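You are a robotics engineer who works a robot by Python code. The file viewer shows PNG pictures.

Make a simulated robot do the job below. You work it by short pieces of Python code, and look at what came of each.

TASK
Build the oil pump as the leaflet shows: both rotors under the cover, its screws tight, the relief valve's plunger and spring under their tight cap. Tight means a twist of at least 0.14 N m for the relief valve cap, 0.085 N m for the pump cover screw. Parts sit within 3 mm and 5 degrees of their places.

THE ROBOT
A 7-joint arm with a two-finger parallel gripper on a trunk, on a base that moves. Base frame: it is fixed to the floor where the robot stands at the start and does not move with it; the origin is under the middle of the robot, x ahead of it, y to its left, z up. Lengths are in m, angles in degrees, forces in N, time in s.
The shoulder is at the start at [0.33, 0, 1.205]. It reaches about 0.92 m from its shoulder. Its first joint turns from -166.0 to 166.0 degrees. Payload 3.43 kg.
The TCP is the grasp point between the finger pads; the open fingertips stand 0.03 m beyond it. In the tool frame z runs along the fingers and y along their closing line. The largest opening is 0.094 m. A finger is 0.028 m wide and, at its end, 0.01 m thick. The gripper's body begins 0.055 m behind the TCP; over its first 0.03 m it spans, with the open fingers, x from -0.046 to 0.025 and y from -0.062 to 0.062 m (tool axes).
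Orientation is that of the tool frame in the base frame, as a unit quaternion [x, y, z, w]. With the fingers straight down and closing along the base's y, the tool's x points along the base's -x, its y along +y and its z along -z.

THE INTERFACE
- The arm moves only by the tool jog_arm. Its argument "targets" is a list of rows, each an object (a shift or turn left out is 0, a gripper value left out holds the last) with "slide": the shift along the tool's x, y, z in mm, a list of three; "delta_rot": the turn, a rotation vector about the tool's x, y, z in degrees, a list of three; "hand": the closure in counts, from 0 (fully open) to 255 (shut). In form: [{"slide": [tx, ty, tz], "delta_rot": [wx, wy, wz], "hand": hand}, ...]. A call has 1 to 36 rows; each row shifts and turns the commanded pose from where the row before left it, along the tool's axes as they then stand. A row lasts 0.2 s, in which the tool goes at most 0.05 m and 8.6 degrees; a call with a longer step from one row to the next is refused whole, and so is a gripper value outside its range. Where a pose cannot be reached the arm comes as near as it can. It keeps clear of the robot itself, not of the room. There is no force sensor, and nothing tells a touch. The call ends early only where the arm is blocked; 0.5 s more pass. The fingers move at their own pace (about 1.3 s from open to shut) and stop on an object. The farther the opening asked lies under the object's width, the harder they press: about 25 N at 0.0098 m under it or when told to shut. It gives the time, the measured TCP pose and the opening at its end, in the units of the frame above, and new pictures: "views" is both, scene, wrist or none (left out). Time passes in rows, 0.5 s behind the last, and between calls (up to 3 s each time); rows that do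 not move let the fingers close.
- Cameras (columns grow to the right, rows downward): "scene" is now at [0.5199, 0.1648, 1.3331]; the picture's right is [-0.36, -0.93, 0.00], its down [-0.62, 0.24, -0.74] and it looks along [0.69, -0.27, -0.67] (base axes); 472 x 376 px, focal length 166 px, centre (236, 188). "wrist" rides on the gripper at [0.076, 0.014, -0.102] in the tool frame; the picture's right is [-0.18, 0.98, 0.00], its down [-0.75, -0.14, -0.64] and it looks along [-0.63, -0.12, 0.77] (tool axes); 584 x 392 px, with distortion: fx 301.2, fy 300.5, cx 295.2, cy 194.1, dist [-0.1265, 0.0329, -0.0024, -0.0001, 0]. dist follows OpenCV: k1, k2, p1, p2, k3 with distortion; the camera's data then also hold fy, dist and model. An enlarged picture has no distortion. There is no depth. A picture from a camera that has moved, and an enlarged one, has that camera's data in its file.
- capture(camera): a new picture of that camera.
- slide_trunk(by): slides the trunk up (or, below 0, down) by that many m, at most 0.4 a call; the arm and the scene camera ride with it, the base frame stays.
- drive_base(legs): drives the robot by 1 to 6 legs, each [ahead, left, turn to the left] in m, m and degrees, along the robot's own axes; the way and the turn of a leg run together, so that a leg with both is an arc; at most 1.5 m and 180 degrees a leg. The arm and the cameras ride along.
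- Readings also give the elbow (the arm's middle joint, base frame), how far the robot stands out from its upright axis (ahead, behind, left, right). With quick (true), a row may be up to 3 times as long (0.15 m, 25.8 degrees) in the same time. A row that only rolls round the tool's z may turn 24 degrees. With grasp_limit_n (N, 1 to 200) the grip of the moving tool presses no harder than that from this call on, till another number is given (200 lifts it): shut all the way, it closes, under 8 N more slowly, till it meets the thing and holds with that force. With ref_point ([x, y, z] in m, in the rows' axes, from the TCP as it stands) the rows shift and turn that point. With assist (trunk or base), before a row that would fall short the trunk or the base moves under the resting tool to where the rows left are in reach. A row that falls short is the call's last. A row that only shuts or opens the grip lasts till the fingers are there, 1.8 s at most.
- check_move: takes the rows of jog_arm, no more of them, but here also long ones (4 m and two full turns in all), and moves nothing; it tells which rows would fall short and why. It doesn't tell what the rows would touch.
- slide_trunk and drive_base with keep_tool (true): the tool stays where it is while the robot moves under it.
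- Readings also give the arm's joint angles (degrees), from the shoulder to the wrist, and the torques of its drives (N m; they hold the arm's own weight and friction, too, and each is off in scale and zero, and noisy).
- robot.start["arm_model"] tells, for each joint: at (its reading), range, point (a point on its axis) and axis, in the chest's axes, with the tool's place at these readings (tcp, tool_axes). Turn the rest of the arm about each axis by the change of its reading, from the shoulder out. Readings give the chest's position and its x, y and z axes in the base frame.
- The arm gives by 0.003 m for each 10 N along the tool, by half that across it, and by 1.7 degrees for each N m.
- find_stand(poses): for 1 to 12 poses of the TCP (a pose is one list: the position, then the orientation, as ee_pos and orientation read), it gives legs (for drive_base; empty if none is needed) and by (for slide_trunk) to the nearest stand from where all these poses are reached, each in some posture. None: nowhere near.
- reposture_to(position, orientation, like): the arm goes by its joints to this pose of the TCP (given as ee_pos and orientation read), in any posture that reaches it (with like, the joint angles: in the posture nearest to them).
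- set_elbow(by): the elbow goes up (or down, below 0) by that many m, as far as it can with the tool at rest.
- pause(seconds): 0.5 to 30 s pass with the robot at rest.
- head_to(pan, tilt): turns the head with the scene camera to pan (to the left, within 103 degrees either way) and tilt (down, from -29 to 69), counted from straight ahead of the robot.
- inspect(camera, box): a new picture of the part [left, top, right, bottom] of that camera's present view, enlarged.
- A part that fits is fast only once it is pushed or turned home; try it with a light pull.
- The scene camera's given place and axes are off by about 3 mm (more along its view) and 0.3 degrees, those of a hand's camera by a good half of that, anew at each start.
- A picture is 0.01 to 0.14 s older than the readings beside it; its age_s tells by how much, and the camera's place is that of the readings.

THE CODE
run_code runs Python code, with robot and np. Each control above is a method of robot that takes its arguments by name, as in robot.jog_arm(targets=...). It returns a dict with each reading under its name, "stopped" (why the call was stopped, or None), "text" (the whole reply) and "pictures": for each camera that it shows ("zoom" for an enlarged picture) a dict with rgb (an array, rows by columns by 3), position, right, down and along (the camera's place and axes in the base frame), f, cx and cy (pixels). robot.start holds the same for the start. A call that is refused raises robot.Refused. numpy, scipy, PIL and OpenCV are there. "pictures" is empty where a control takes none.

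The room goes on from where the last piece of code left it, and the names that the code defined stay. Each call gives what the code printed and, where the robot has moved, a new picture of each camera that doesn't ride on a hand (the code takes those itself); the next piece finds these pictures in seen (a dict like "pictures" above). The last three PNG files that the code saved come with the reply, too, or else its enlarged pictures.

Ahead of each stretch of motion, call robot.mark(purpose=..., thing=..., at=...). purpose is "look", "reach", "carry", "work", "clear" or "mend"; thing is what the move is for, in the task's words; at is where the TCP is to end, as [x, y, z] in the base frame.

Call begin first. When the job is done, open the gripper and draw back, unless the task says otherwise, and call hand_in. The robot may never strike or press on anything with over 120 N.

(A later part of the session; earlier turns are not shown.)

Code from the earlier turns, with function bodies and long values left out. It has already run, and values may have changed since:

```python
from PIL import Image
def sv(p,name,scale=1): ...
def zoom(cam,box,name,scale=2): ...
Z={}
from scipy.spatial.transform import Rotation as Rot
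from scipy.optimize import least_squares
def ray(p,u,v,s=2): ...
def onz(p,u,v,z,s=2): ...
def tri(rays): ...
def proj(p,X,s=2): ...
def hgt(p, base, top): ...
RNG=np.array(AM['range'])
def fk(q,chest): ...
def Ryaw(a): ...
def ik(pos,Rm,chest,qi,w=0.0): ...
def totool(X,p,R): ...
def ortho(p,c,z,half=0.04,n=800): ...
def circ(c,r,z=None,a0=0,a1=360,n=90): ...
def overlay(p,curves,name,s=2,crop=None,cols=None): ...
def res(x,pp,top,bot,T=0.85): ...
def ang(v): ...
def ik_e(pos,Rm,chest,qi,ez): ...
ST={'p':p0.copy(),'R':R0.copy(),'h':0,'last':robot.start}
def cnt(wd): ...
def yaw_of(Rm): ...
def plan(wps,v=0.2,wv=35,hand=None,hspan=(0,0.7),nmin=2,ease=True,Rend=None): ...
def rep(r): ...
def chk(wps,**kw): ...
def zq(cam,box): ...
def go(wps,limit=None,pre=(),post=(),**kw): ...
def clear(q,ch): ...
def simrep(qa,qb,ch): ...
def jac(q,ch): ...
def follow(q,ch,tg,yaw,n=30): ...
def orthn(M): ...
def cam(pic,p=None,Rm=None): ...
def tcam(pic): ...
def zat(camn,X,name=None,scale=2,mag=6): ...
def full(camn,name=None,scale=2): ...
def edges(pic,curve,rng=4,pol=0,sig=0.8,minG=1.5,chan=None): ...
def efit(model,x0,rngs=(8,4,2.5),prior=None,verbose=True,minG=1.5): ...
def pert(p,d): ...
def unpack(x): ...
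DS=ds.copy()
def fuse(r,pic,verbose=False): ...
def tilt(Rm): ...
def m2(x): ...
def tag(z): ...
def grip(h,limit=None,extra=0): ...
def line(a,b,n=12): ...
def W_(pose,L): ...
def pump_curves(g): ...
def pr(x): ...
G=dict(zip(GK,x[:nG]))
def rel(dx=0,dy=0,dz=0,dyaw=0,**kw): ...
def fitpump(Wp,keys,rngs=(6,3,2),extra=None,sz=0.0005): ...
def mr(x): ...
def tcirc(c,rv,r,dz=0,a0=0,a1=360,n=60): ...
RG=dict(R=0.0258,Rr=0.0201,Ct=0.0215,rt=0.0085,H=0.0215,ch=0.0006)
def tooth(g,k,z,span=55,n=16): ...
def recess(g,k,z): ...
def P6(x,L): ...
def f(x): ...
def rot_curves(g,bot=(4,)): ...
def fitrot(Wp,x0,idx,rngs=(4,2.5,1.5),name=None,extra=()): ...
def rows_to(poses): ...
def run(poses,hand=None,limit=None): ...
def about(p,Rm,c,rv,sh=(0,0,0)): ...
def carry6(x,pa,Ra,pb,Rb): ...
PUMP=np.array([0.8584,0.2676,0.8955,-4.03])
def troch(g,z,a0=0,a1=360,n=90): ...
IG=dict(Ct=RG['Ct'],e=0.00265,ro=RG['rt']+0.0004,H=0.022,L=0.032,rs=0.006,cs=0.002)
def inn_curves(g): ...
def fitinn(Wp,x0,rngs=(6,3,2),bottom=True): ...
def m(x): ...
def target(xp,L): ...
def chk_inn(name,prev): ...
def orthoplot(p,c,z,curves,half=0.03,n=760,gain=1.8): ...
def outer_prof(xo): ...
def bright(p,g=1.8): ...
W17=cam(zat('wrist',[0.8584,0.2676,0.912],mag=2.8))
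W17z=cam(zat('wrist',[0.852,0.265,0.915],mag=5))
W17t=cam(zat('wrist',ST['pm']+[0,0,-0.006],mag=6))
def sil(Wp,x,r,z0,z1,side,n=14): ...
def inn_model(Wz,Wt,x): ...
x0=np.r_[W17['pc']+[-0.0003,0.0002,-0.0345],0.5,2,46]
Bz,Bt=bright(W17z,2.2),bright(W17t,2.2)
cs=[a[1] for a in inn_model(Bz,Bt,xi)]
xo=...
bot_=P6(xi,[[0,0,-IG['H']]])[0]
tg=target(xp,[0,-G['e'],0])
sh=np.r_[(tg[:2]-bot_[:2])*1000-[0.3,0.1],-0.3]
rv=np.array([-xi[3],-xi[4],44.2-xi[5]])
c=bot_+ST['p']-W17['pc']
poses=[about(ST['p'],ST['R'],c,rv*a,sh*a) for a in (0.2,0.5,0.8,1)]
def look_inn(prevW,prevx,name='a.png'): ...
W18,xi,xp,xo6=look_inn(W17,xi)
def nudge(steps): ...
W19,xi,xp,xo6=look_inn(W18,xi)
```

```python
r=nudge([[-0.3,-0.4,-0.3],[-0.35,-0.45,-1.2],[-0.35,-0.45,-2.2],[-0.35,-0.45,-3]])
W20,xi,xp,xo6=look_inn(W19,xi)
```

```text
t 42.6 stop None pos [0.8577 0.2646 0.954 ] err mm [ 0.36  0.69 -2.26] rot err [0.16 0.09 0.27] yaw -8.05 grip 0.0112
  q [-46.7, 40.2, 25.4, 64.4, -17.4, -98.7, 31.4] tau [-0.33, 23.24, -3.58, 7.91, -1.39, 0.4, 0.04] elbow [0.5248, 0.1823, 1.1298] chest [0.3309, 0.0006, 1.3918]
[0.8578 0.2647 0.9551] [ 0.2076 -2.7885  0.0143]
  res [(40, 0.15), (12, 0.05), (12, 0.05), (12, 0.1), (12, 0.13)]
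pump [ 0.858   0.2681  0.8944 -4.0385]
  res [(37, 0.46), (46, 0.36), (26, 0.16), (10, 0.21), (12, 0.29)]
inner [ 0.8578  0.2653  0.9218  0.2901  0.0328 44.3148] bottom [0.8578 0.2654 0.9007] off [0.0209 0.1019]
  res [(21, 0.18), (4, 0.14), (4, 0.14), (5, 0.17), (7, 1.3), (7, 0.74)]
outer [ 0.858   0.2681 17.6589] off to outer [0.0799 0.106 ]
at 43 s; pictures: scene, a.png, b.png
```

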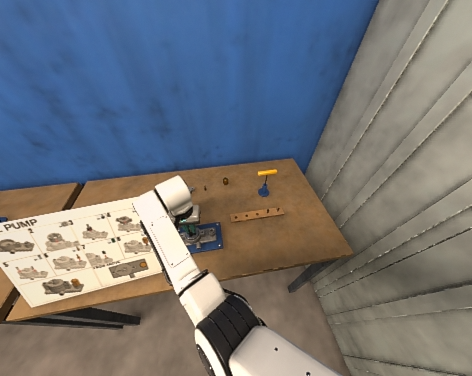

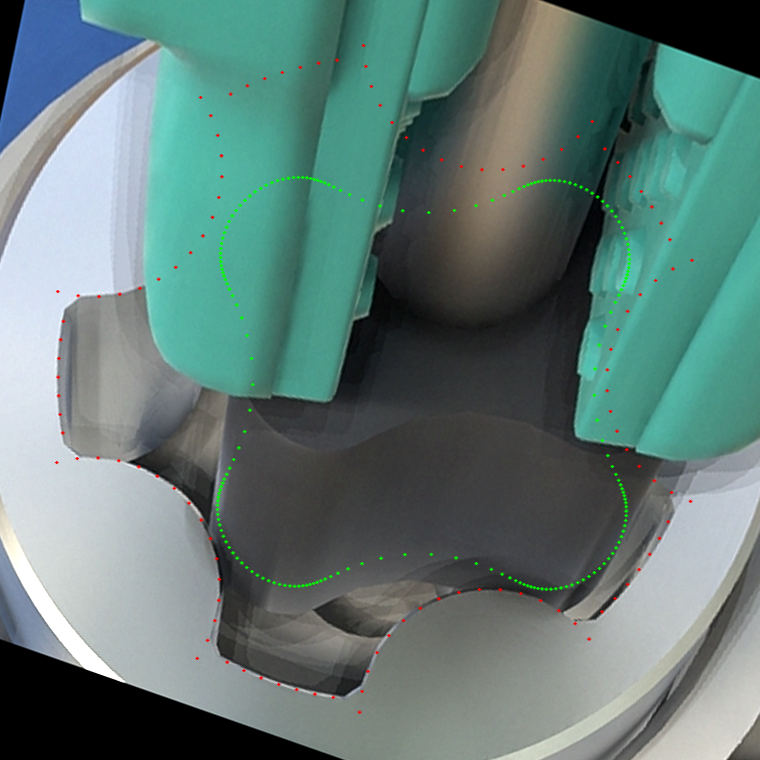

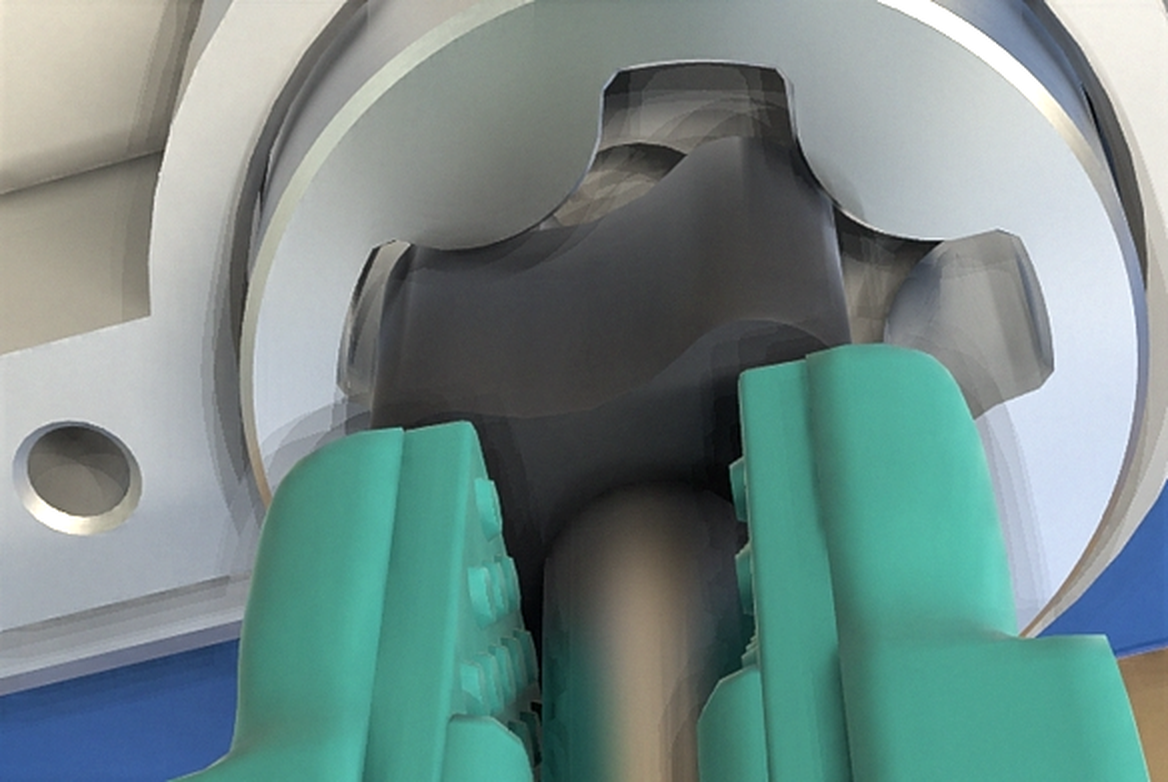

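```python
robot.mark(purpose="carry", thing="inner rotor", at=[0.8575,0.2645,0.938])
r=nudge([[0,0,-d] for d in (1,3,5.5,8,10.5,13,15,17,18.3,19)])
W21=cam(zat('wrist',[0.8584,0.2676,0.905],'a.png',mag=2.8));print(W21['pc'],tilt(W21['Rc']))
xp=fitpump(W21,['Rnear','eLe','eLn','eRn','eRe'],rngs=(5,2));print('pump',xp)
print(carry6(xi,W20['pc'],W20['Rc'],W21['pc'],W21['Rc']))
sv(bright(W21,1.7),'a.png',2)
```

```text
t 44.7 stop None pos [0.8576 0.264  0.9391] err mm [0.26 0.09 1.84] rot err [0.16 0.09 0.27] yaw -8.05 grip 0.0112
  q [-46.3, 39.7, 25.2, 62.3, -17.0, -96.3, 31.8] tau [0.01, 20.72, -3.09, 7.05, -1.24, 0.65, 0.17] elbow [0.5197, 0.1778, 1.1299] chest [0.3307, 0.0006, 1.392]
[0.8576 0.264  0.9397] [ 0.1666 -2.749   0.013 ]
  res [(40, 0.18), (12, 0.11), (12, 0.11), (12, 0.1), (12, 0.02)]
pump [ 0.8581  0.2677  0.8957 -4.0075]
[ 0.8576  0.2646  0.9064  0.2488  0.0722 44.32  ]
at 45 s; pictures: scene, a.png
```

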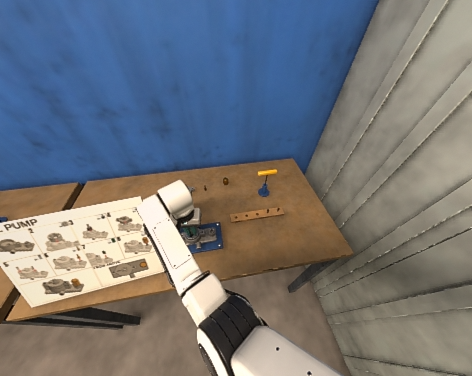

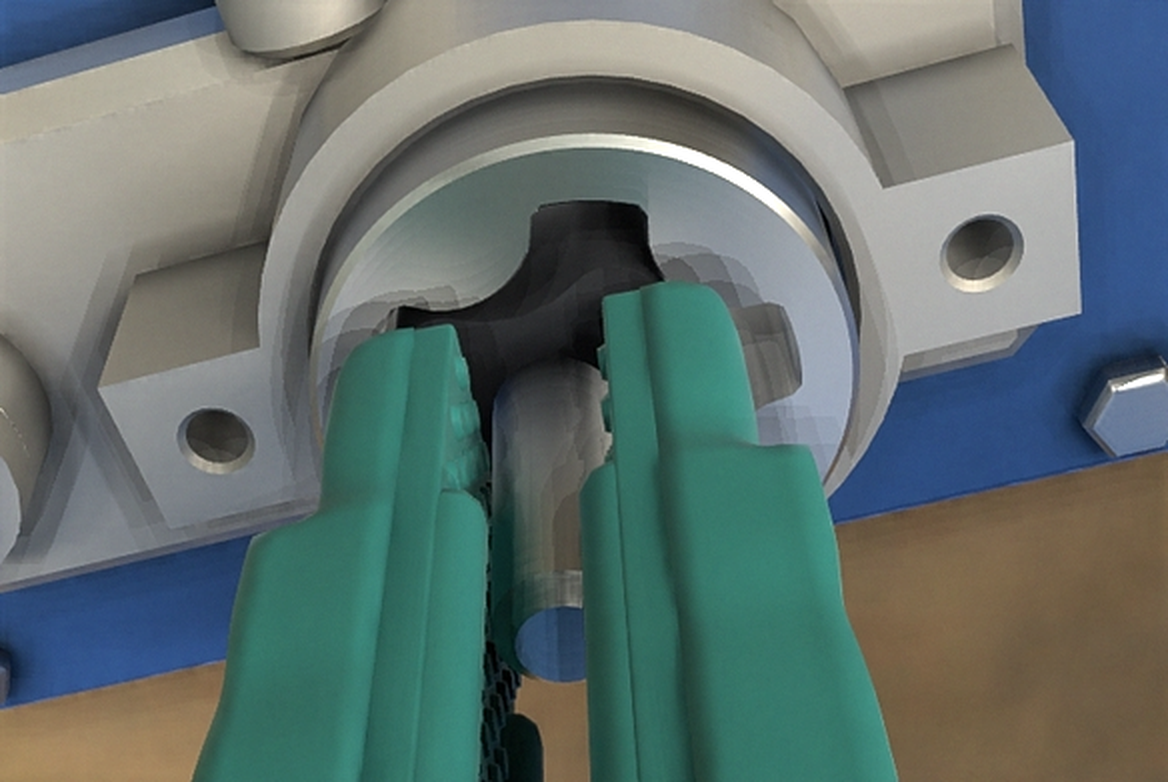

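```python
robot.mark(purpose="clear", thing="inner rotor", at=[0.86,0.24,1.0])
r=go([(0.8576,0.264,0.965,-8),(0.858,0.262,0.983,-6),(0.86,0.24,1.0,0)],v=0.1,pre=[{'hand':cnt(0.03)}],hand=cnt(0.082),hspan=(0.3,1))
Z['w22']=zat('wrist',[0.8584,0.25,0.905],mag=2.6);sv(bright(Z['w22'],1.4),'a.png',2)
qa=np.array(r['joint angles']);ch=np.array(r['chest position'])+[0.27,0.03,0]
tgt=np.array([1.131,0.291,0.935])
for q3 in (-50,-70,-90):
    def f(q):
        p,Rr,P=fk(q,ch);return np.r_[(p-tgt)*1000,Rot.from_matrix(Rr@Ryaw(100).T).as_rotvec()*200,q[2]-q3]
    qb=least_squares(f,[0,50,q3,60,40,-90,-40],bounds=(RNG[:,0],RNG[:,1])).x
    print(np.round(qb),simrep(qa,qb,ch))
    q=qb
    for tg,yw in (([1.131,0.291,0.877],100),([1.1,0.28,0.99],95),([0.858,0.267,0.99],86),([0.858,0.267,0.93],86),([0.86,0.25,1.0],80),([0.903,-0.076,0.9],0),([0.9,0,0.99],0),([0.861,0.306,0.98],0),([1.03,-0.105,1.09],0),([0.861,0.306,1.09],0),([1.121,0.188,0.89],0),([0.853,0.188,0.96],0),([1.156,-0.19,0.885],0)):
        q=follow(q,ch,tg,yw,n=12);print('   ',tg,np.round(q),fk(q,ch)[2][3].round(2),round(clear(q,ch)[0],3))
```

```text
t 46.8 stop None pos [0.8605 0.2385 0.999 ] err mm [ 0.5 -1.5 -1. ] rot err [ 0.23 -0.11 -0.  ] yaw -0.0 grip 0.0818
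  q [-44.6, 42.2, 25.9, 69.1, -17.8, -107.3, 19.3] tau [-0.71, 21.65, -3.86, 7.31, -1.25, 0.23, 0.16] elbow [0.5385, 0.1792, 1.1392] chest [0.3303, 0.0003, 1.3927]
[ -6.  41. -50.  69.  31. -97. -48.] {'dev': np.float64(0.054), 'zmin': np.float64(0.935), 'zmax': np.float64(1.022), 'leaf': np.float64(0.14), 'tilt': 8, 'ey': np.float64(0.084)}
    [1.131, 0.291, 0.877] [ -8.  41. -51.  58.  31. -87. -50.] [0.86 0.1  1.13] 0.165
    [1.1, 0.28, 0.99] [  -3.   38.  -48.   85.   29. -110.  -41.] [0.85 0.07 1.11] 0.169
    [0.858, 0.267, 0.99] [   0.    5.  -56.  125.    5. -127.  -28.] [0.65 0.06 1.02] 0.151
    [0.858, 0.267, 0.93] [   2.   -1.  -55.  117.   -1. -117.  -34.] [0.62 0.06 1.02] 0.123
    [0.86, 0.25, 1.0] [   2.    4.  -55.  127.    4. -130.  -24.] [0.65 0.06 1.02] 0.166
    [0.903, -0.076, 0.9] [  34.   -7.  -24.  117.   -3. -111.  -11.] [0.6  0.05 1.02] 0.38
    [0.9, 0, 0.99] [  28.   -4.  -33.  132.   -3. -128.    4.] [0.62 0.05 1.02] 0.331
    [0.861, 0.306, 0.98] [   1.   10.  -62.  120.   11. -124.   68.] [0.68 0.06 1.03] 0.117
    [1.03, -0.105, 1.09] [  40.   28.  -37.  117.   24. -137.   12.] [ 0.77 -0.08  1.08] 0.452
    [0.861, 0.306, 1.09] [ -14.   21.  -48.  131.   26. -142.   81.] [0.74 0.09 1.05] 0.205
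    [1.121, 0.188, 0.89] [  7.  32. -49.  75.  24. -97.  41.] [0.82 0.03 1.09] 0.225
    [0.853, 0.188, 0.96] [  15.   -9.  -54.  127.   -9. -122.   34.] [0.57 0.07 1.02] 0.177
    [1.156, -0.19, 0.885] [ 31.  40. -33.  55.  21. -90.  -4.] [ 0.83 -0.09  1.13] 0.477
[  3.  48. -70.  71.  45. -92. -40.] {'dev': np.float64(0.099), 'zmin': np.float64(0.935), 'zmax': np.float64(1.056), 'leaf': np.float64(0.14), 'tilt': 13, 'ey': np.float64(0.051)}
    [1.131, 0.291, 0.877] [ -0.  47. -71.  61.  44. -83. -43.] [0.88 0.07 1.15] 0.173
    [1.1, 0.28, 0.99] [   8.   46.  -68.   88.   43. -104.  -31.] [0.88 0.02 1.14] 0.178
    [0.858, 0.267, 0.99] [  30.   13.  -91.  127.   17. -126.  -15.] [0.69 0.02 1.03] 0.152
    [0.858, 0.267, 0.93] [  49.   10. -109.  119.   10. -116.  -21.] [0.66 0.02 1.02] 0.129
    [0.86, 0.25, 1.0] [  33.   11.  -91.  129.   14. -128.  -13.] [0.68 0.02 1.03] 0.17
    [0.903, -0.076, 0.9] [  43.   -7.  -32.  117.   -4. -111.  -13.] [0.6  0.05 1.02] 0.376
    [0.9, 0, 0.99] [  37.   -4.  -42.  131.   -4. -128.    3.] [0.62 0.05 1.02] 0.331
    [0.861, 0.306, 0.98] [   8.   12.  -71.  120.   14. -124.   71.] [0.69 0.05 1.03] 0.117
    [1.03, -0.105, 1.09] [  47.   30.  -47.  118.   31. -135.   18.] [ 0.76 -0.1   1.08] 0.464
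    [0.861, 0.306, 1.09] [  -7.   23.  -56.  132.   31. -141.   85.] [0.76 0.08 1.06] 0.205
    [1.121, 0.188, 0.89] [ 12.  34. -58.  76.  29. -95.  44.] [0.83 0.02 1.1 ] 0.227
    [0.853, 0.188, 0.96] [  28.  -12.  -64.  127.  -12. -121.   30.] [0.56 0.09 1.03] 0.173
    [1.156, -0.19, 0.885] [ 36.  41. -45.  57.  28. -89.  -0.] [ 0.83 -0.11  1.13] 0.494
[  7.  60. -90.  74.  61. -82. -32.] {'dev': np.float64(0.172), 'zmin': np.float64(0.935), 'zmax': np.float64(1.108), 'leaf': np.float64(0.14), 'tilt': 21, 'ey': np.float64(0.026)}
    [1.131, 0.291, 0.877] [  3.  56. -91.  64.  60. -75. -35.] [0.91 0.05 1.19] 0.179
    [1.1, 0.28, 0.99] [ 14.  60. -89.  90.  60. -91. -20.] [ 0.92 -0.01  1.21] 0.18
    [0.858, 0.267, 0.99] [  30.   45. -109.  132.   44. -108.   16.] [ 0.84 -0.07  1.12] 0.152
    [0.858, 0.267, 0.93] [  33.   43. -116.  124.   38.  -99.   13.] [ 0.82 -0.07  1.11] 0.129
    [0.86, 0.25, 1.0] [  34.   44. -109.  134.   44. -110.   20.] [ 0.83 -0.08  1.12] 0.17
    [0.903, -0.076, 0.9] [  97.   48. -126.  125.   37.  -91.   42.] [ 0.6  -0.23  1.13] 0.414
    [0.9, 0, 0.99] [  87.   44. -118.  139.   40. -109.   55.] [ 0.64 -0.21  1.11] 0.363
    [0.861, 0.306, 0.98] [  21.   23.  -91.  123.   27. -120.   84.] [0.75 0.01 1.05] 0.117
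    [1.03, -0.105, 1.09] [  66.   44.  -73.  121.   53. -123.   36.] [ 0.74 -0.2   1.14] 0.483
    [0.861, 0.306, 1.09] [   8.   34.  -75.  134.   47. -133.  100.] [0.82 0.04 1.09] 0.205
    [1.121, 0.188, 0.89] [ 21.  44. -80.  79.  43. -89.  55.] [ 0.86 -0.03  1.13] 0.229
    [0.853, 0.188, 0.96] [  67.   24. -125.  134.   22. -117.   71.] [ 0.68 -0.08  1.05] 0.21
    [1.156, -0.19, 0.885] [ 50.  55. -85.  62.  56. -78.  15.] [ 0.82 -0.18  1.18] 0.544
at 47 s; pictures: scene, a.png
```

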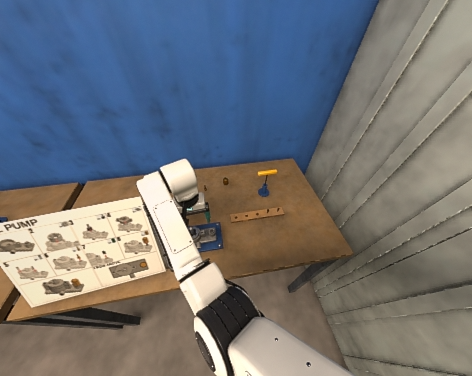

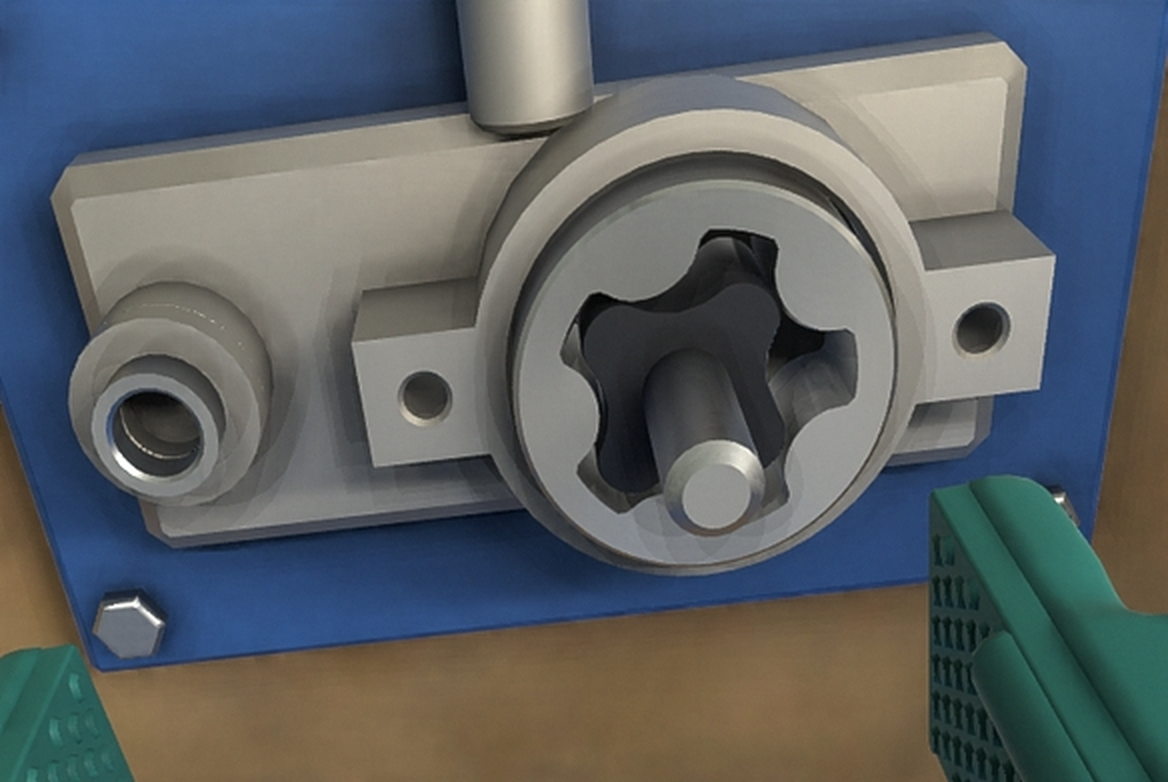

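```python
W22=cam(Z['w22']);xp=fitpump(W22,['Rnear','eLe','eLn','eLf','eRn','eRe','eRf','hL','hR'],rngs=(5,2));print('pump',xp)
xi2=efit(lambda x:[(W22,P6(np.r_[x[:3],0,0,x[3]],c)) for c in (troch(IG,0,60,260,60),circ([0,0,IG['L']],IG['rs'],n=30),circ([0,0,IG['L']+IG['cs']],IG['rs']-IG['cs'],n=30))],[xp[0],xp[1]-0.0026,0.906,44.3],rngs=(5,3,2),minG=0.6);print('inner',xi2,'above rim',xi2[2]-xp[2])
xo2=fitrot(W22,[xp[0],xp[1],0.906,0,0,17],range(12),rngs=(4,2));print('outer',xo2,xo2[2]-xp[2])
def loc(Wp,xp,q,dz=0): return Rot.from_euler('z',-xp[3],degrees=True).apply(onz(Wp,*q,xp[2]+dz)-xp[:3])*1000
for dz in (0,0.002,0.004): print(dz,loc(W22,xp,(155,435),dz),loc(W22,xp,(92,440),dz),loc(W22,xp,(218,432),dz),loc(W22,xp,(106,438),dz),loc(W22,xp,(204,432),dz))
W1b=pert(cam(Z['w1_body']),[0.25,0.18,-0.02,-0.03,0.02,-0.01]*np.ones(6))
def m(x): return [(W22,W_(xp,circ([0,-x[0],x[1]],x[2],n=40))),(W22,W_(xp,circ([0,-x[0],x[1]],x[3],n=40))),(W22,W_(xp,circ([0,-x[0],x[4]],x[5],a0=60,a1=230,n=40))),(W22,W_(xp,circ([0,-x[0],x[4]],x[2],a0=90,a1=180,n=20)))]
xv=efit(m,[0.078,0.002,0.009,0.007,-0.006,0.014],rngs=(4,2,1.5),minG=0.6);print('valve',xv*1000)
overlay(W22,[a[1] for a in m(xv)],'a.png',crop=(20,240,360,560));Image.open('a.png').resize((1020,960),Image.LANCZOS).save('a.png')
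```

```text
res [(40, 0.09), (12, 0.05), (12, 0.05), (12, 0.1), (12, 0.03), (12, 0.01), (12, 0.03), (20, 0.3), (24, 0.3)]
pump [ 0.858   0.267   0.8953 -4.1348]
  res [(47, 0.34), (27, 0.1), (29, 0.12)]
inner [ 0.8574  0.2641  0.906  44.1022] above rim 0.010742077450004328
  res [(38, 0.37), (40, 0.03), (16, 0.28), (16, 0.13), (16, 0.15), (15, 0.11), (8, 0.51), (6, 0.75), (7, 0.03), (7, 0.12), (7, 0.07), (7, 0.35)]
outer [ 0.8575  0.2666  0.9065  0.2605  1.1854 17.0384] 0.011202817018829192
0 [  0.4667 -78.5333   0.    ] [  0.098 -87.787   0.   ] [  1.1198 -69.3875   0.    ] [  0.053  -85.6894   0.    ] [  0.8795 -71.394    0.    ]
0.002 [ -0.2417 -77.9735   2.    ] [ -0.6069 -87.1377   2.    ] [  0.405  -68.9162   2.    ] [ -0.6514 -85.0603   2.    ] [  0.1671 -70.9032   2.    ]
0.004 [ -0.9501 -77.4137   4.    ] [ -1.3117 -86.4884   4.    ] [ -0.3097 -68.4449   4.    ] [ -1.3558 -84.4313   4.    ] [ -0.5453 -70.4125   4.    ]
  res [(40, 0.13), (39, 0.11), (40, 0.11), (20, 0.09)]
valve [77.964   2.128   8.956   6.9122 -5.8031 13.9775]
at 47 s; pictures: a.png
```

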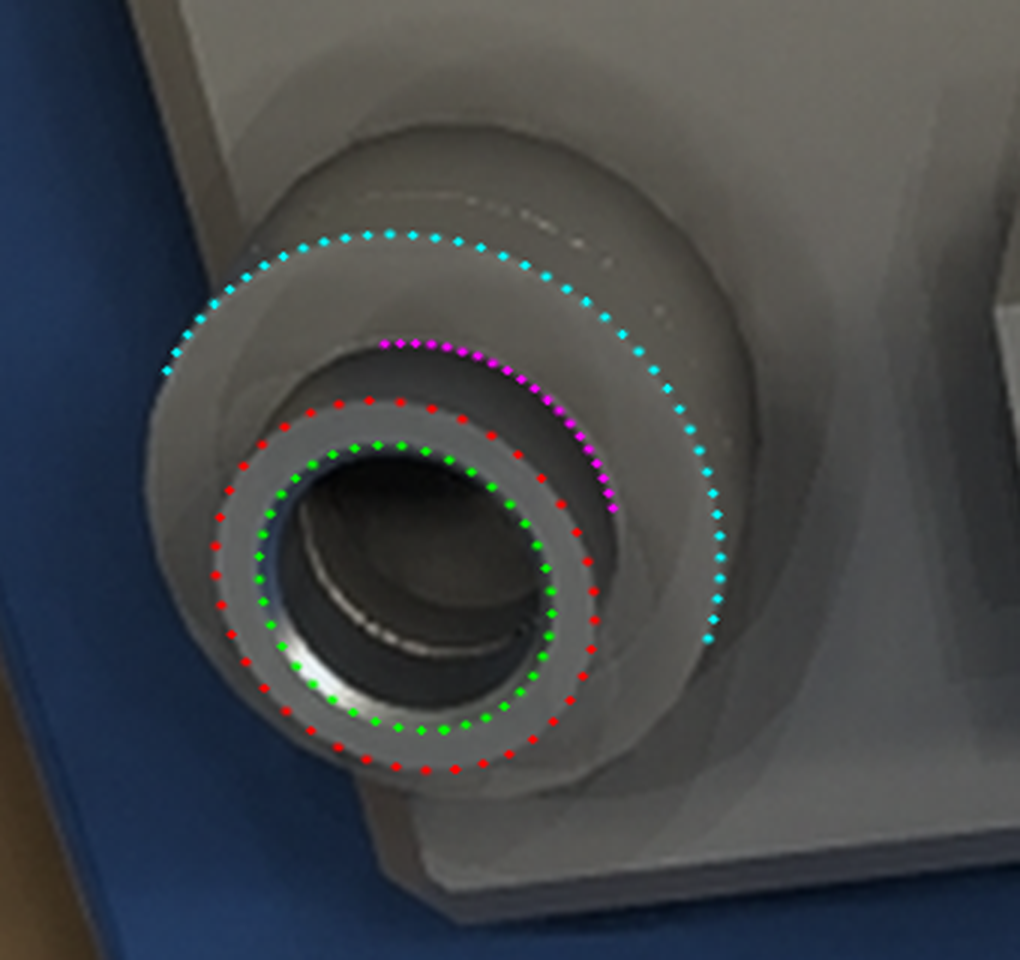

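```python
G.update(v=0.078,vz=0.002,rv=0.009)
robot.mark(purpose="reach", thing="pump cover", at=[1.131,0.291,0.877])
r=robot.drive_base(legs=[[0.27,0.03,0]])
ST['p']=np.array(r['ee_pos']);ST['R']=Rot.from_quat(r['orientation']).as_matrix();ST['yaw']=yaw_of(ST['R']);rep(r);print(r['text'])
Z['w23']=full('wrist','a.png')
Z['w23_cover']=zat('wrist',[1.131,0.291,0.86],'b.png',mag=3.5);Z['w23_plg']=zat('wrist',[1.121,0.188,0.862],mag=6);print(Z['w23']['pc'],tilt(Z['w23']['Rc']))
```

```text
t 49.7 stop None pos [1.1337 0.2619 1.0008] err mm [0. 0. 0.] rot err [0. 0. 0.] yaw -0.57 grip 0.0818
  q [-44.7, 42.3, 25.9, 69.1, -17.8, -107.4, 19.4] tau [-0.32, 21.72, -3.42, 7.83, -1.19, 0.24, 0.1] elbow [0.8097, 0.2085, 1.1395] chest [0.6003, 0.026, 1.3915]
clock: 49.7
ee_pos: [1.1337, 0.2619, 1.0008]
orientation: [0.005, 1.0, 0.001, 0.0]
grip_width: 0.0818
joint angles: [-44.7, 42.3, 25.9, 69.1, -17.8, -107.4, 19.4]
joint torques: [-0.32, 21.72, -3.42, 7.83, -1.19, 0.24, 0.1]
elbow: [0.8097, 0.2085, 1.1395]
trunk travel left (down, up): [-0.587, 0.023]
robot x, y, heading: [0.2692, 0.0286, -0.4]
stands out: [0.907, 0.45, 0.347, 0.301]
chest position: [0.6003, 0.026, 1.3915]
chest axes: [[1.0, -0.0093, 0.0002], [0.0093, 1.0, 0.0], [-0.0002, 0.0, 1.0]]
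head pan, tilt: [-14.0, 47.9]
[1.1335 0.2615 1.0003] [ 0.1867 -0.0377  0.0001]
at 50 s; pictures: scene, a.png, b.png
```

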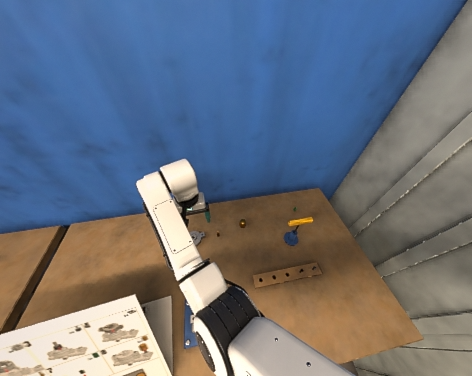

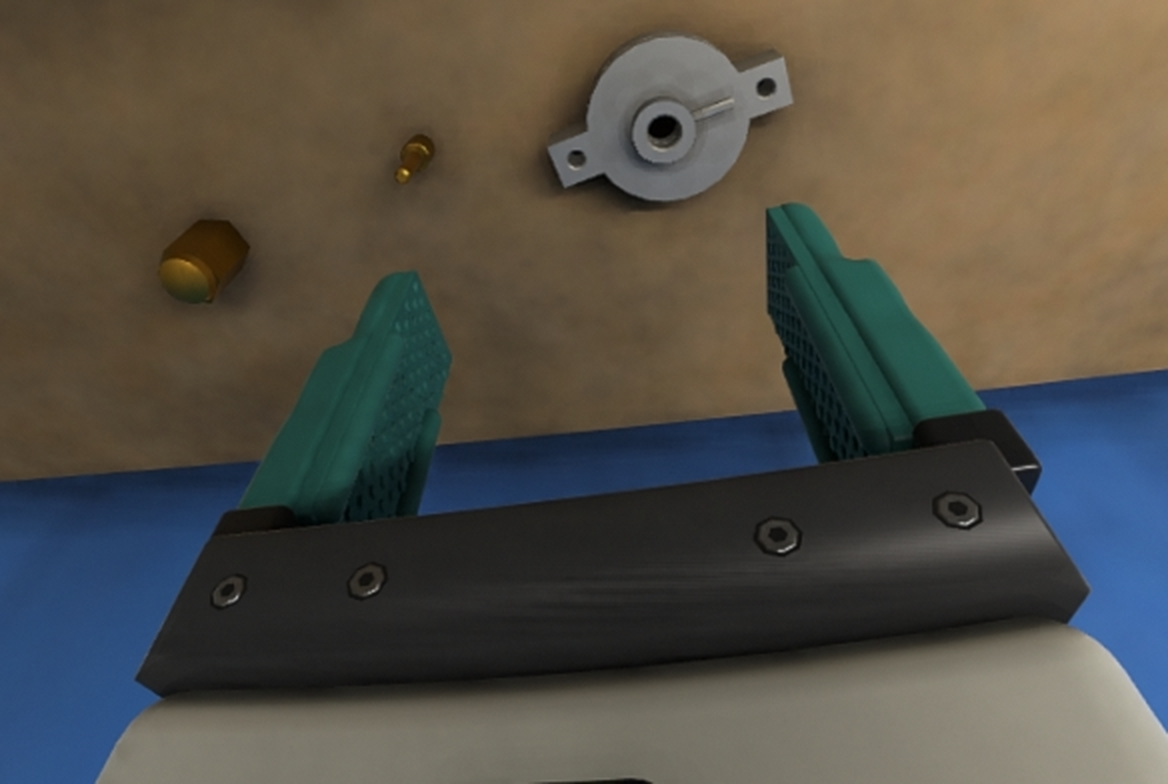

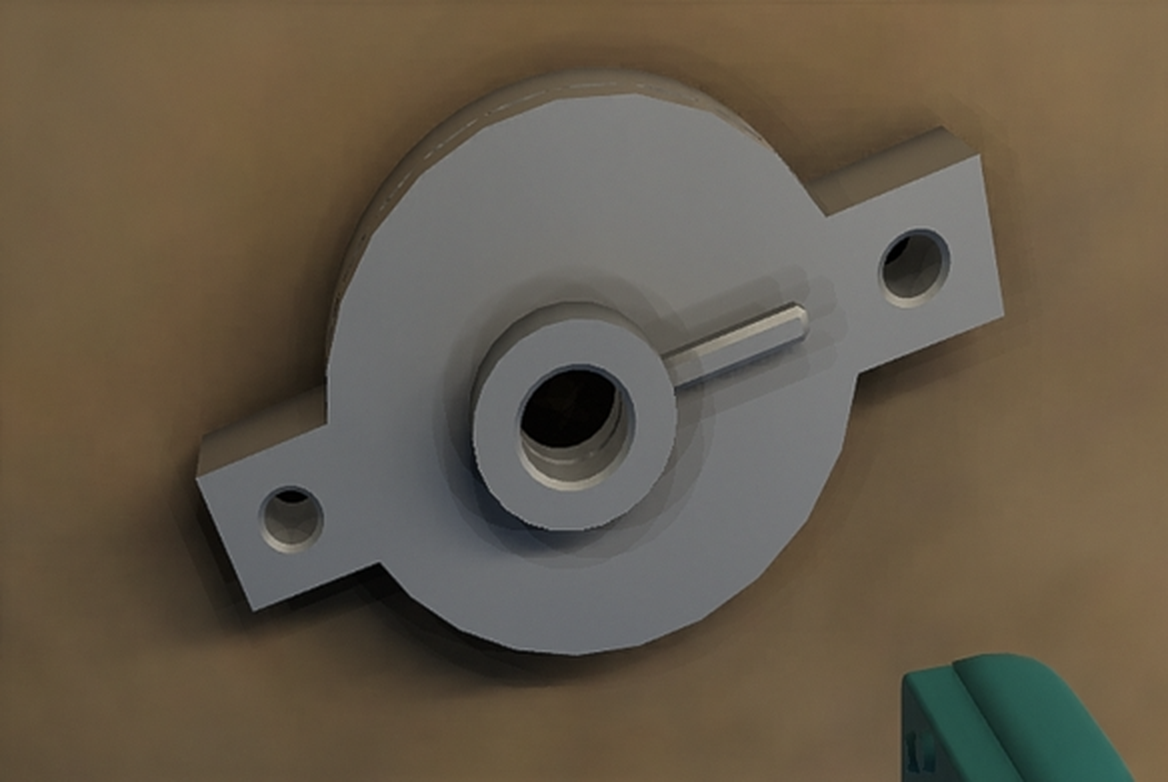

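```python
Z['w23_cap']=zat('wrist',[1.145,0.072,0.865],'c.png',mag=6);sv(Z['w23_plg'],'b.png',2)
Wc=cam(Z['w23_cover'])
cpts={(-9,48):(979,154),(9,48):(1004,315),(-9,-48):(196,478),(9,-48):(253,611),(0,39):(914,267),(0,-39):(291,519)}
def f(x): return (proj(Wc,W_(x,np.array([[a/1e3,b/1e3,0] for a,b in cpts])))-np.array(list(cpts.values()))).ravel()
s=least_squares(f,[1.131,0.291,0.86,10],x_scale='jac');print(s.x,np.std(s.fun))
CG=dict(H=0.016,rb=0.012,hb=0.007,rbi=0.007,rh=0.0042,e=0.00265)
def cov_curves(g):
    pc=pump_curves(G);d={k:pc[k] for k in ('eLn','eLe','eLf','eRn','eRe','eRf')}
    d.update(hL=circ([0,0.039,0],g['rh'],n=24),hR=circ([0,-0.039,0],g['rh'],n=24),B=circ([0,-g['e'],g['hb']],g['rb'],n=40),Bi=circ([0,-g['e'],g['hb']],g['rbi'],n=30),
       bLn=pc['eLn']-[0,0,g['H']],bRn=pc['eRn']-[0,0,g['H']],bRe=pc['eRe']-[0,0,g['H']]);return d
ck=list(CG)
def m(x):
    cu=cov_curves(dict(zip(ck,x[4:])));return [(Wc,W_(x[:4],cu[k])) for k in cu if k!='bRe']
x=efit(m,np.r_[s.x,[CG[k] for k in ck]],rngs=(5,3,1.5),minG=0.6);COV=x[:4];CG=dict(zip(ck,x[4:]));print(COV,{k:round(v*1000,2) for k,v in CG.items()})
overlay(Wc,[a[1] for a in m(x)],'a.png')
```

```text
[ 1.1301  0.2927  0.8599 10.1038] 0.38868751372211907
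  res [(12, 0.14), (12, 0.02), (12, 0.11), (12, 0.06), (12, 0.06), (12, 0.1), (9, 0.4), (9, 0.64), (40, 0.24), (28, 0.44), (12, 0.1), (6, 0.4)]
[ 1.1301  0.2927  0.8602 10.1172] {'H': np.float64(14.56), 'rb': np.float64(11.96), 'hb': np.float64(7.72), 'rbi': np.float64(6.29), 'rh': np.float64(3.46), 'e': np.float64(2.78)}
at 50 s; pictures: c.png, b.png, a.png
```

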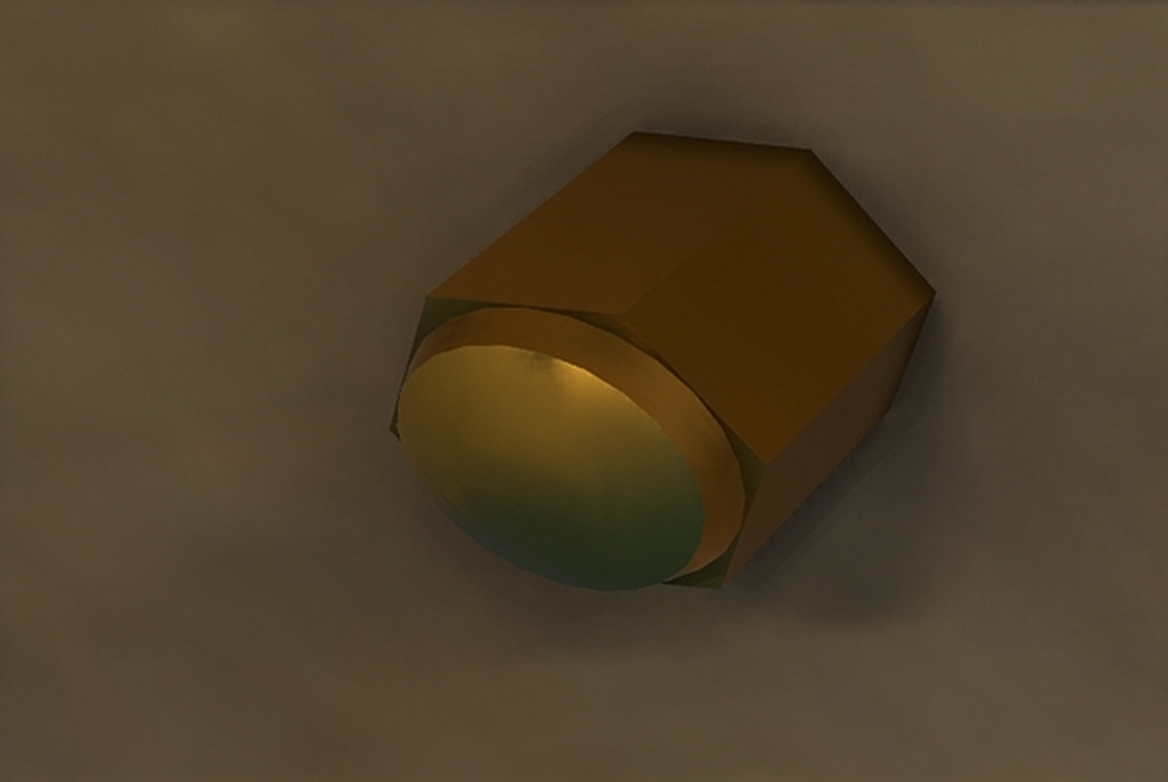

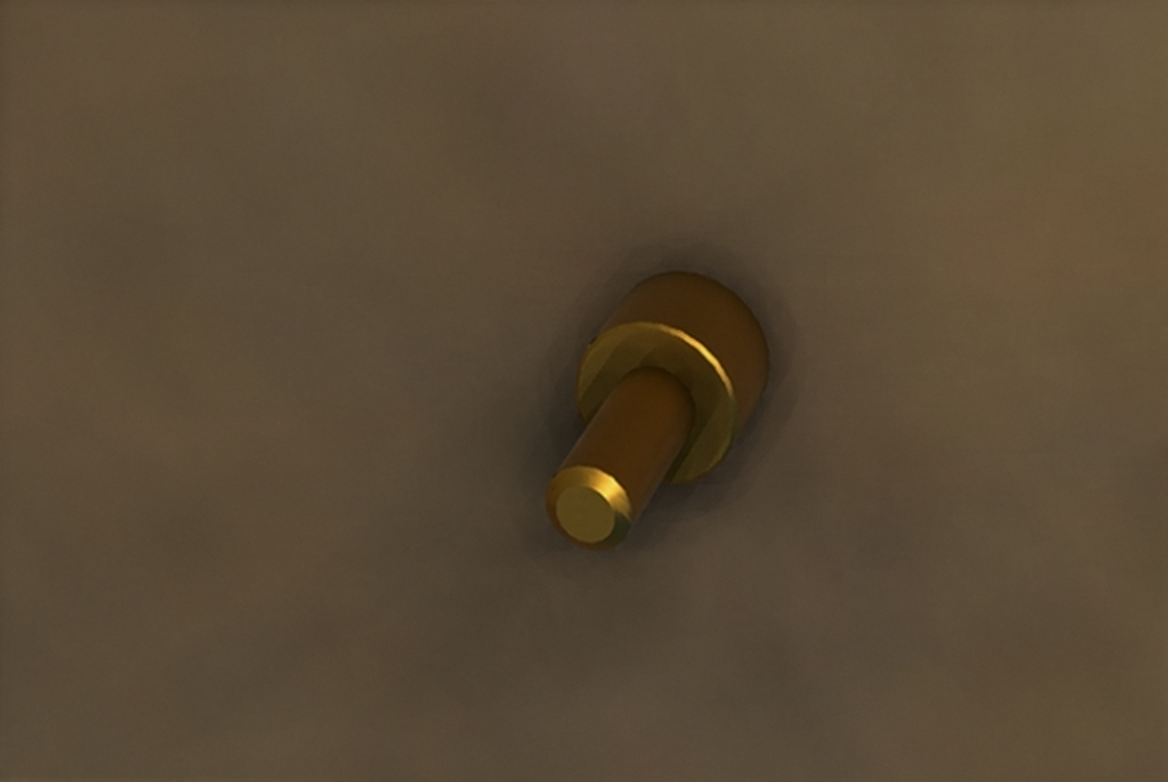

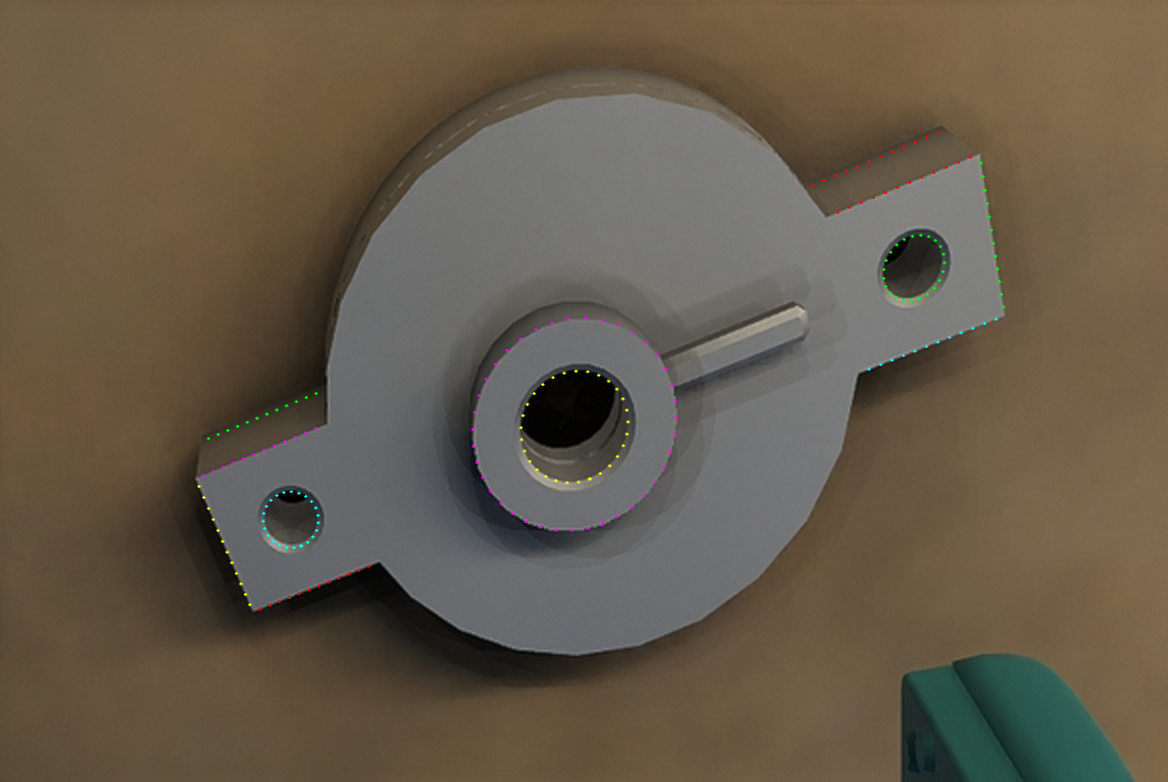

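```python
CG.update(H=0.016,rh=0.004,rbi=0.007)
qa=np.array(r['joint angles']);ch=np.array(r['chest position'])
tgt=np.array([1.1301,0.2927,0.925]);q3=-88
def f(q):
    p,Rr,P=fk(q,ch);return np.r_[(p-tgt)*1000,Rot.from_matrix(Rr@Ryaw(100.1).T).as_rotvec()*200,q[2]-q3]
qb=least_squares(f,[0,50,q3,60,40,-90,-40],bounds=(RNG[:,0],RNG[:,1])).x
print(np.round(qb),simrep(qa,qb,ch));print(np.array([fk(qa*(1-a)+qb*a,ch)[0] for a in np.linspace(0,1,7)]).round(3))
```

```text
[  6.  58. -88.  72.  59. -82. -33.] {'dev': np.float64(0.161), 'zmin': np.float64(0.925), 'zmax': np.float64(1.095), 'leaf': np.float64(0.143), 'tilt': 20, 'ey': np.float64(0.031)}
[[1.131 0.266 1.   ]
 [1.174 0.313 1.054]
 [1.194 0.354 1.088]
 [1.195 0.381 1.092]
 [1.183 0.385 1.062]
 [1.162 0.358 1.002]
 [1.13  0.293 0.925]]
at 50 s; pictures: none, as the robot has not moved
```

```python
q3=-42
qb=least_squares(f,[0,50,q3,60,40,-90,-40],bounds=(RNG[:,0],RNG[:,1])).x
print(np.round(qb),simrep(qa,qb,ch))
robot.mark(purpose="reach", thing="pump cover", at=[1.1301,0.2927,0.8775])
r=robot.reposture_to(position=[float(a) for a in tgt],orientation=[float(a) for a in Rot.from_matrix(Ryaw(100.1)).as_quat()],like=[float(a) for a in qb])
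ST['p']=tgt.copy();ST['R']=Ryaw(100.1);ST['yaw']=100.1;rep(r)
r=robot.set_elbow(by=0.12);rep(r)
Z['w24']=zat('wrist',[1.1301,0.2927,0.86],'a.png',mag=2.2);W24=cam(Z['w24']);print(W24['pc'],tilt(W24['Rc']))
def fitcov(Wp,x0,keys,rngs=(8,4,2),six=False):
    cu=cov_curves(CG)
    if six:
        x=efit(lambda x:[(Wp,P6(x,cu[k])) for k in keys],x0,rngs=rngs,minG=0.6);return x,[P6(x,cu[k]) for k in keys]
    x=efit(lambda x:[(Wp,W_(x,cu[k])) for k in keys],x0,rngs=rngs,minG=0.6);return x,[W_(x,cu[k]) for k in keys]
xc,cs=fitcov(W24,COV,['eLn','eLe','eLf','eRn','eRe','eRf','B']);print(xc);overlay(W24,cs,'a.png')
```

```text
[-11.  40. -42.  66.  26. -97. -52.] {'dev': np.float64(0.044), 'zmin': np.float64(0.925), 'zmax': np.float64(1.01), 'leaf': np.float64(0.143), 'tilt': 6, 'ey': np.float64(0.099)}
t 52.5 stop None pos [1.1283 0.2922 0.9262] err mm [-1.8 -0.5  1.2] rot err [ 0.01 -0.16  0.2 ] yaw 100.3 grip 0.0818
  q [-11.8, 39.3, -40.5, 66.1, 24.5, -97.1, -52.3] tau [-0.37, 21.69, 2.73, 6.98, -1.27, 0.19, 0.09] elbow [0.8459, 0.101, 1.1227] chest [0.6023, 0.0269, 1.3912]
t 54.7 stop None pos [1.1285 0.292  0.9265] err mm [-1.6 -0.7  1.5] rot err [ 0.01 -0.16  0.13] yaw 100.23 grip 0.0818
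  q [5.6, 67.3, -102.6, 73.4, 70.8, -72.3, -27.4] tau [-0.9, 21.35, 7.67, 2.02, -1.33, 0.22, 0.05] elbow [0.9403, 0.0271, 1.2435] chest [0.602, 0.0263, 1.3926]
[1.1293 0.2926 0.9261] [ 0.027  -0.0478 -0.    ]
  res [(10, 0.1), (6, 0.94), (10, 0.04), (9, 0.16), (4, 0.33), (9, 0.13), (18, 0.83)]
[ 1.1311  0.2945  0.8611 10.1633]
at 55 s; pictures: scene, a.png
```

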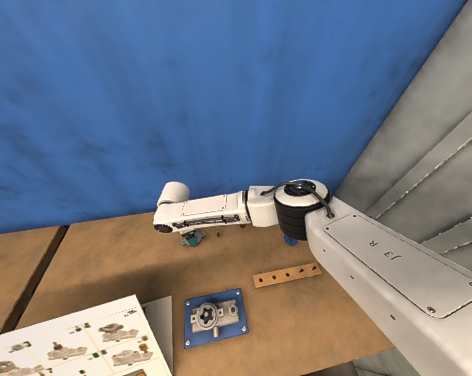

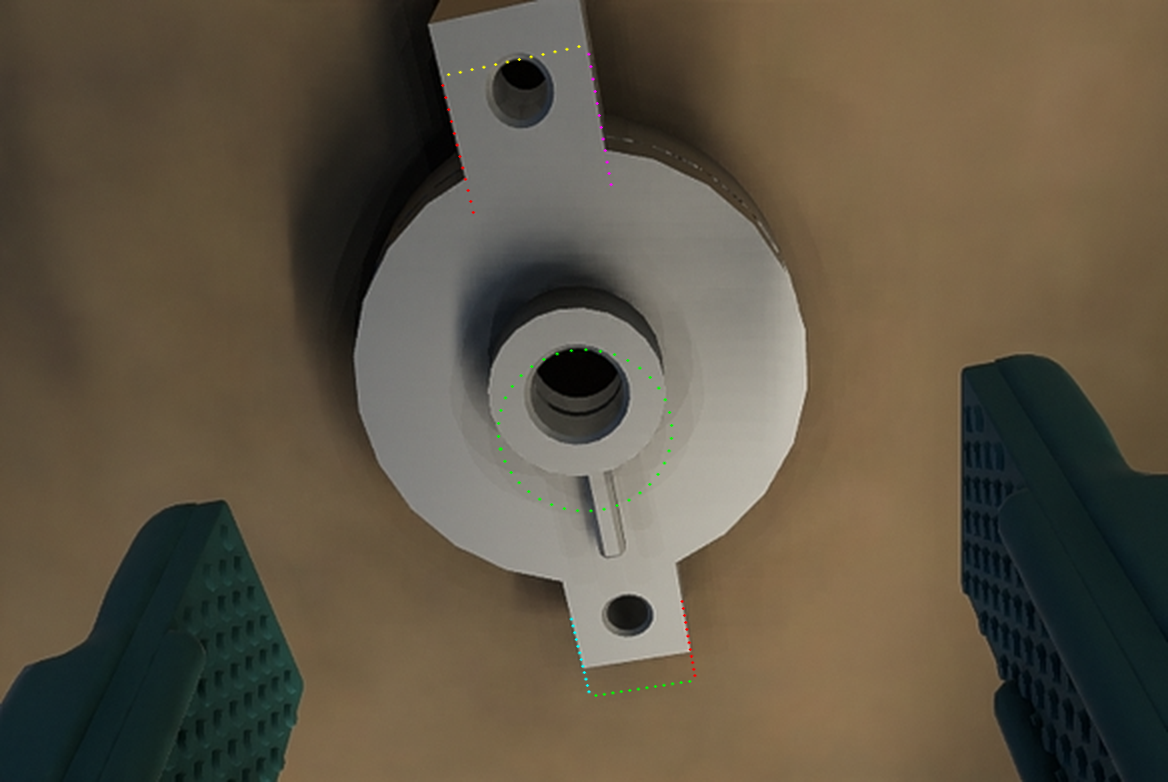

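```python
def pfit(Wp,pts,x0):
    s=least_squares(lambda x:(proj(Wp,W_(x,np.array(list(pts))/1e3))-np.array(list(pts.values()))).ravel(),x0,x_scale='jac');print('  pfit',s.x,round(np.std(s.fun),2));return s.x
xc=pfit(W24,{(9,-48,0):(428,24),(9,48,0):(584,667),(-9,48,0):(689,652),(0,39,0):(628,614),(0,-39,0):(520,90),(0,-2.7,7.7):(577,391)},COV)
xc,cs=fitcov(W24,xc,['eLn','eLe','eLf','eRn','eRe','eRf','B'],rngs=(4,2));print(xc);overlay(W24,cs,'a.png')
fuse(ST['last'],Z['w24'],True)
print(W24['position'],Z['w24']['position'],W24['along'],Z['w24']['along'])
print(Wc['position'],Z['w23_cover']['position'],Wc['along'],Z['w23_cover']['along'])
Z['s24']=zat('scene',[0.858,0.25,0.89],'b.png');S24=pert(Z['s24'],DS)
overlay(S24,[W_(PUMP,c) for c in pump_curves(G).values()],'b.png')
```

```text
pfit [ 1.1322  0.289   0.8601 10.1573] 1.11
  res [(12, 0.09), (12, 0.32), (12, 0.1), (11, 0.28), (7, 0.08), (12, 0.21), (40, 0.15)]
[ 1.1321  0.2891  0.8607 10.1682]
  fuse dp [[-0.8, -0.6, 0.4], [1.0, 0.4, -0.4], [-0.1, 0.2, 0.0]] dr [[-0.01, -0.11, 0.02], [0.02, -0.03, 0.02], [-0.0, 0.14, -0.04]]
[1.13   0.2145 1.0284] [1.1287 0.2149 1.0285] [ 0.0062  0.6426 -0.7661] [ 0.0046  0.6424 -0.7664]
[1.0566 0.275  1.1026] [1.057  0.2763 1.1022] [ 0.6304 -0.1231 -0.7664] [ 0.6296 -0.1228 -0.7672]
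at 55 s; pictures: a.png, b.png
```

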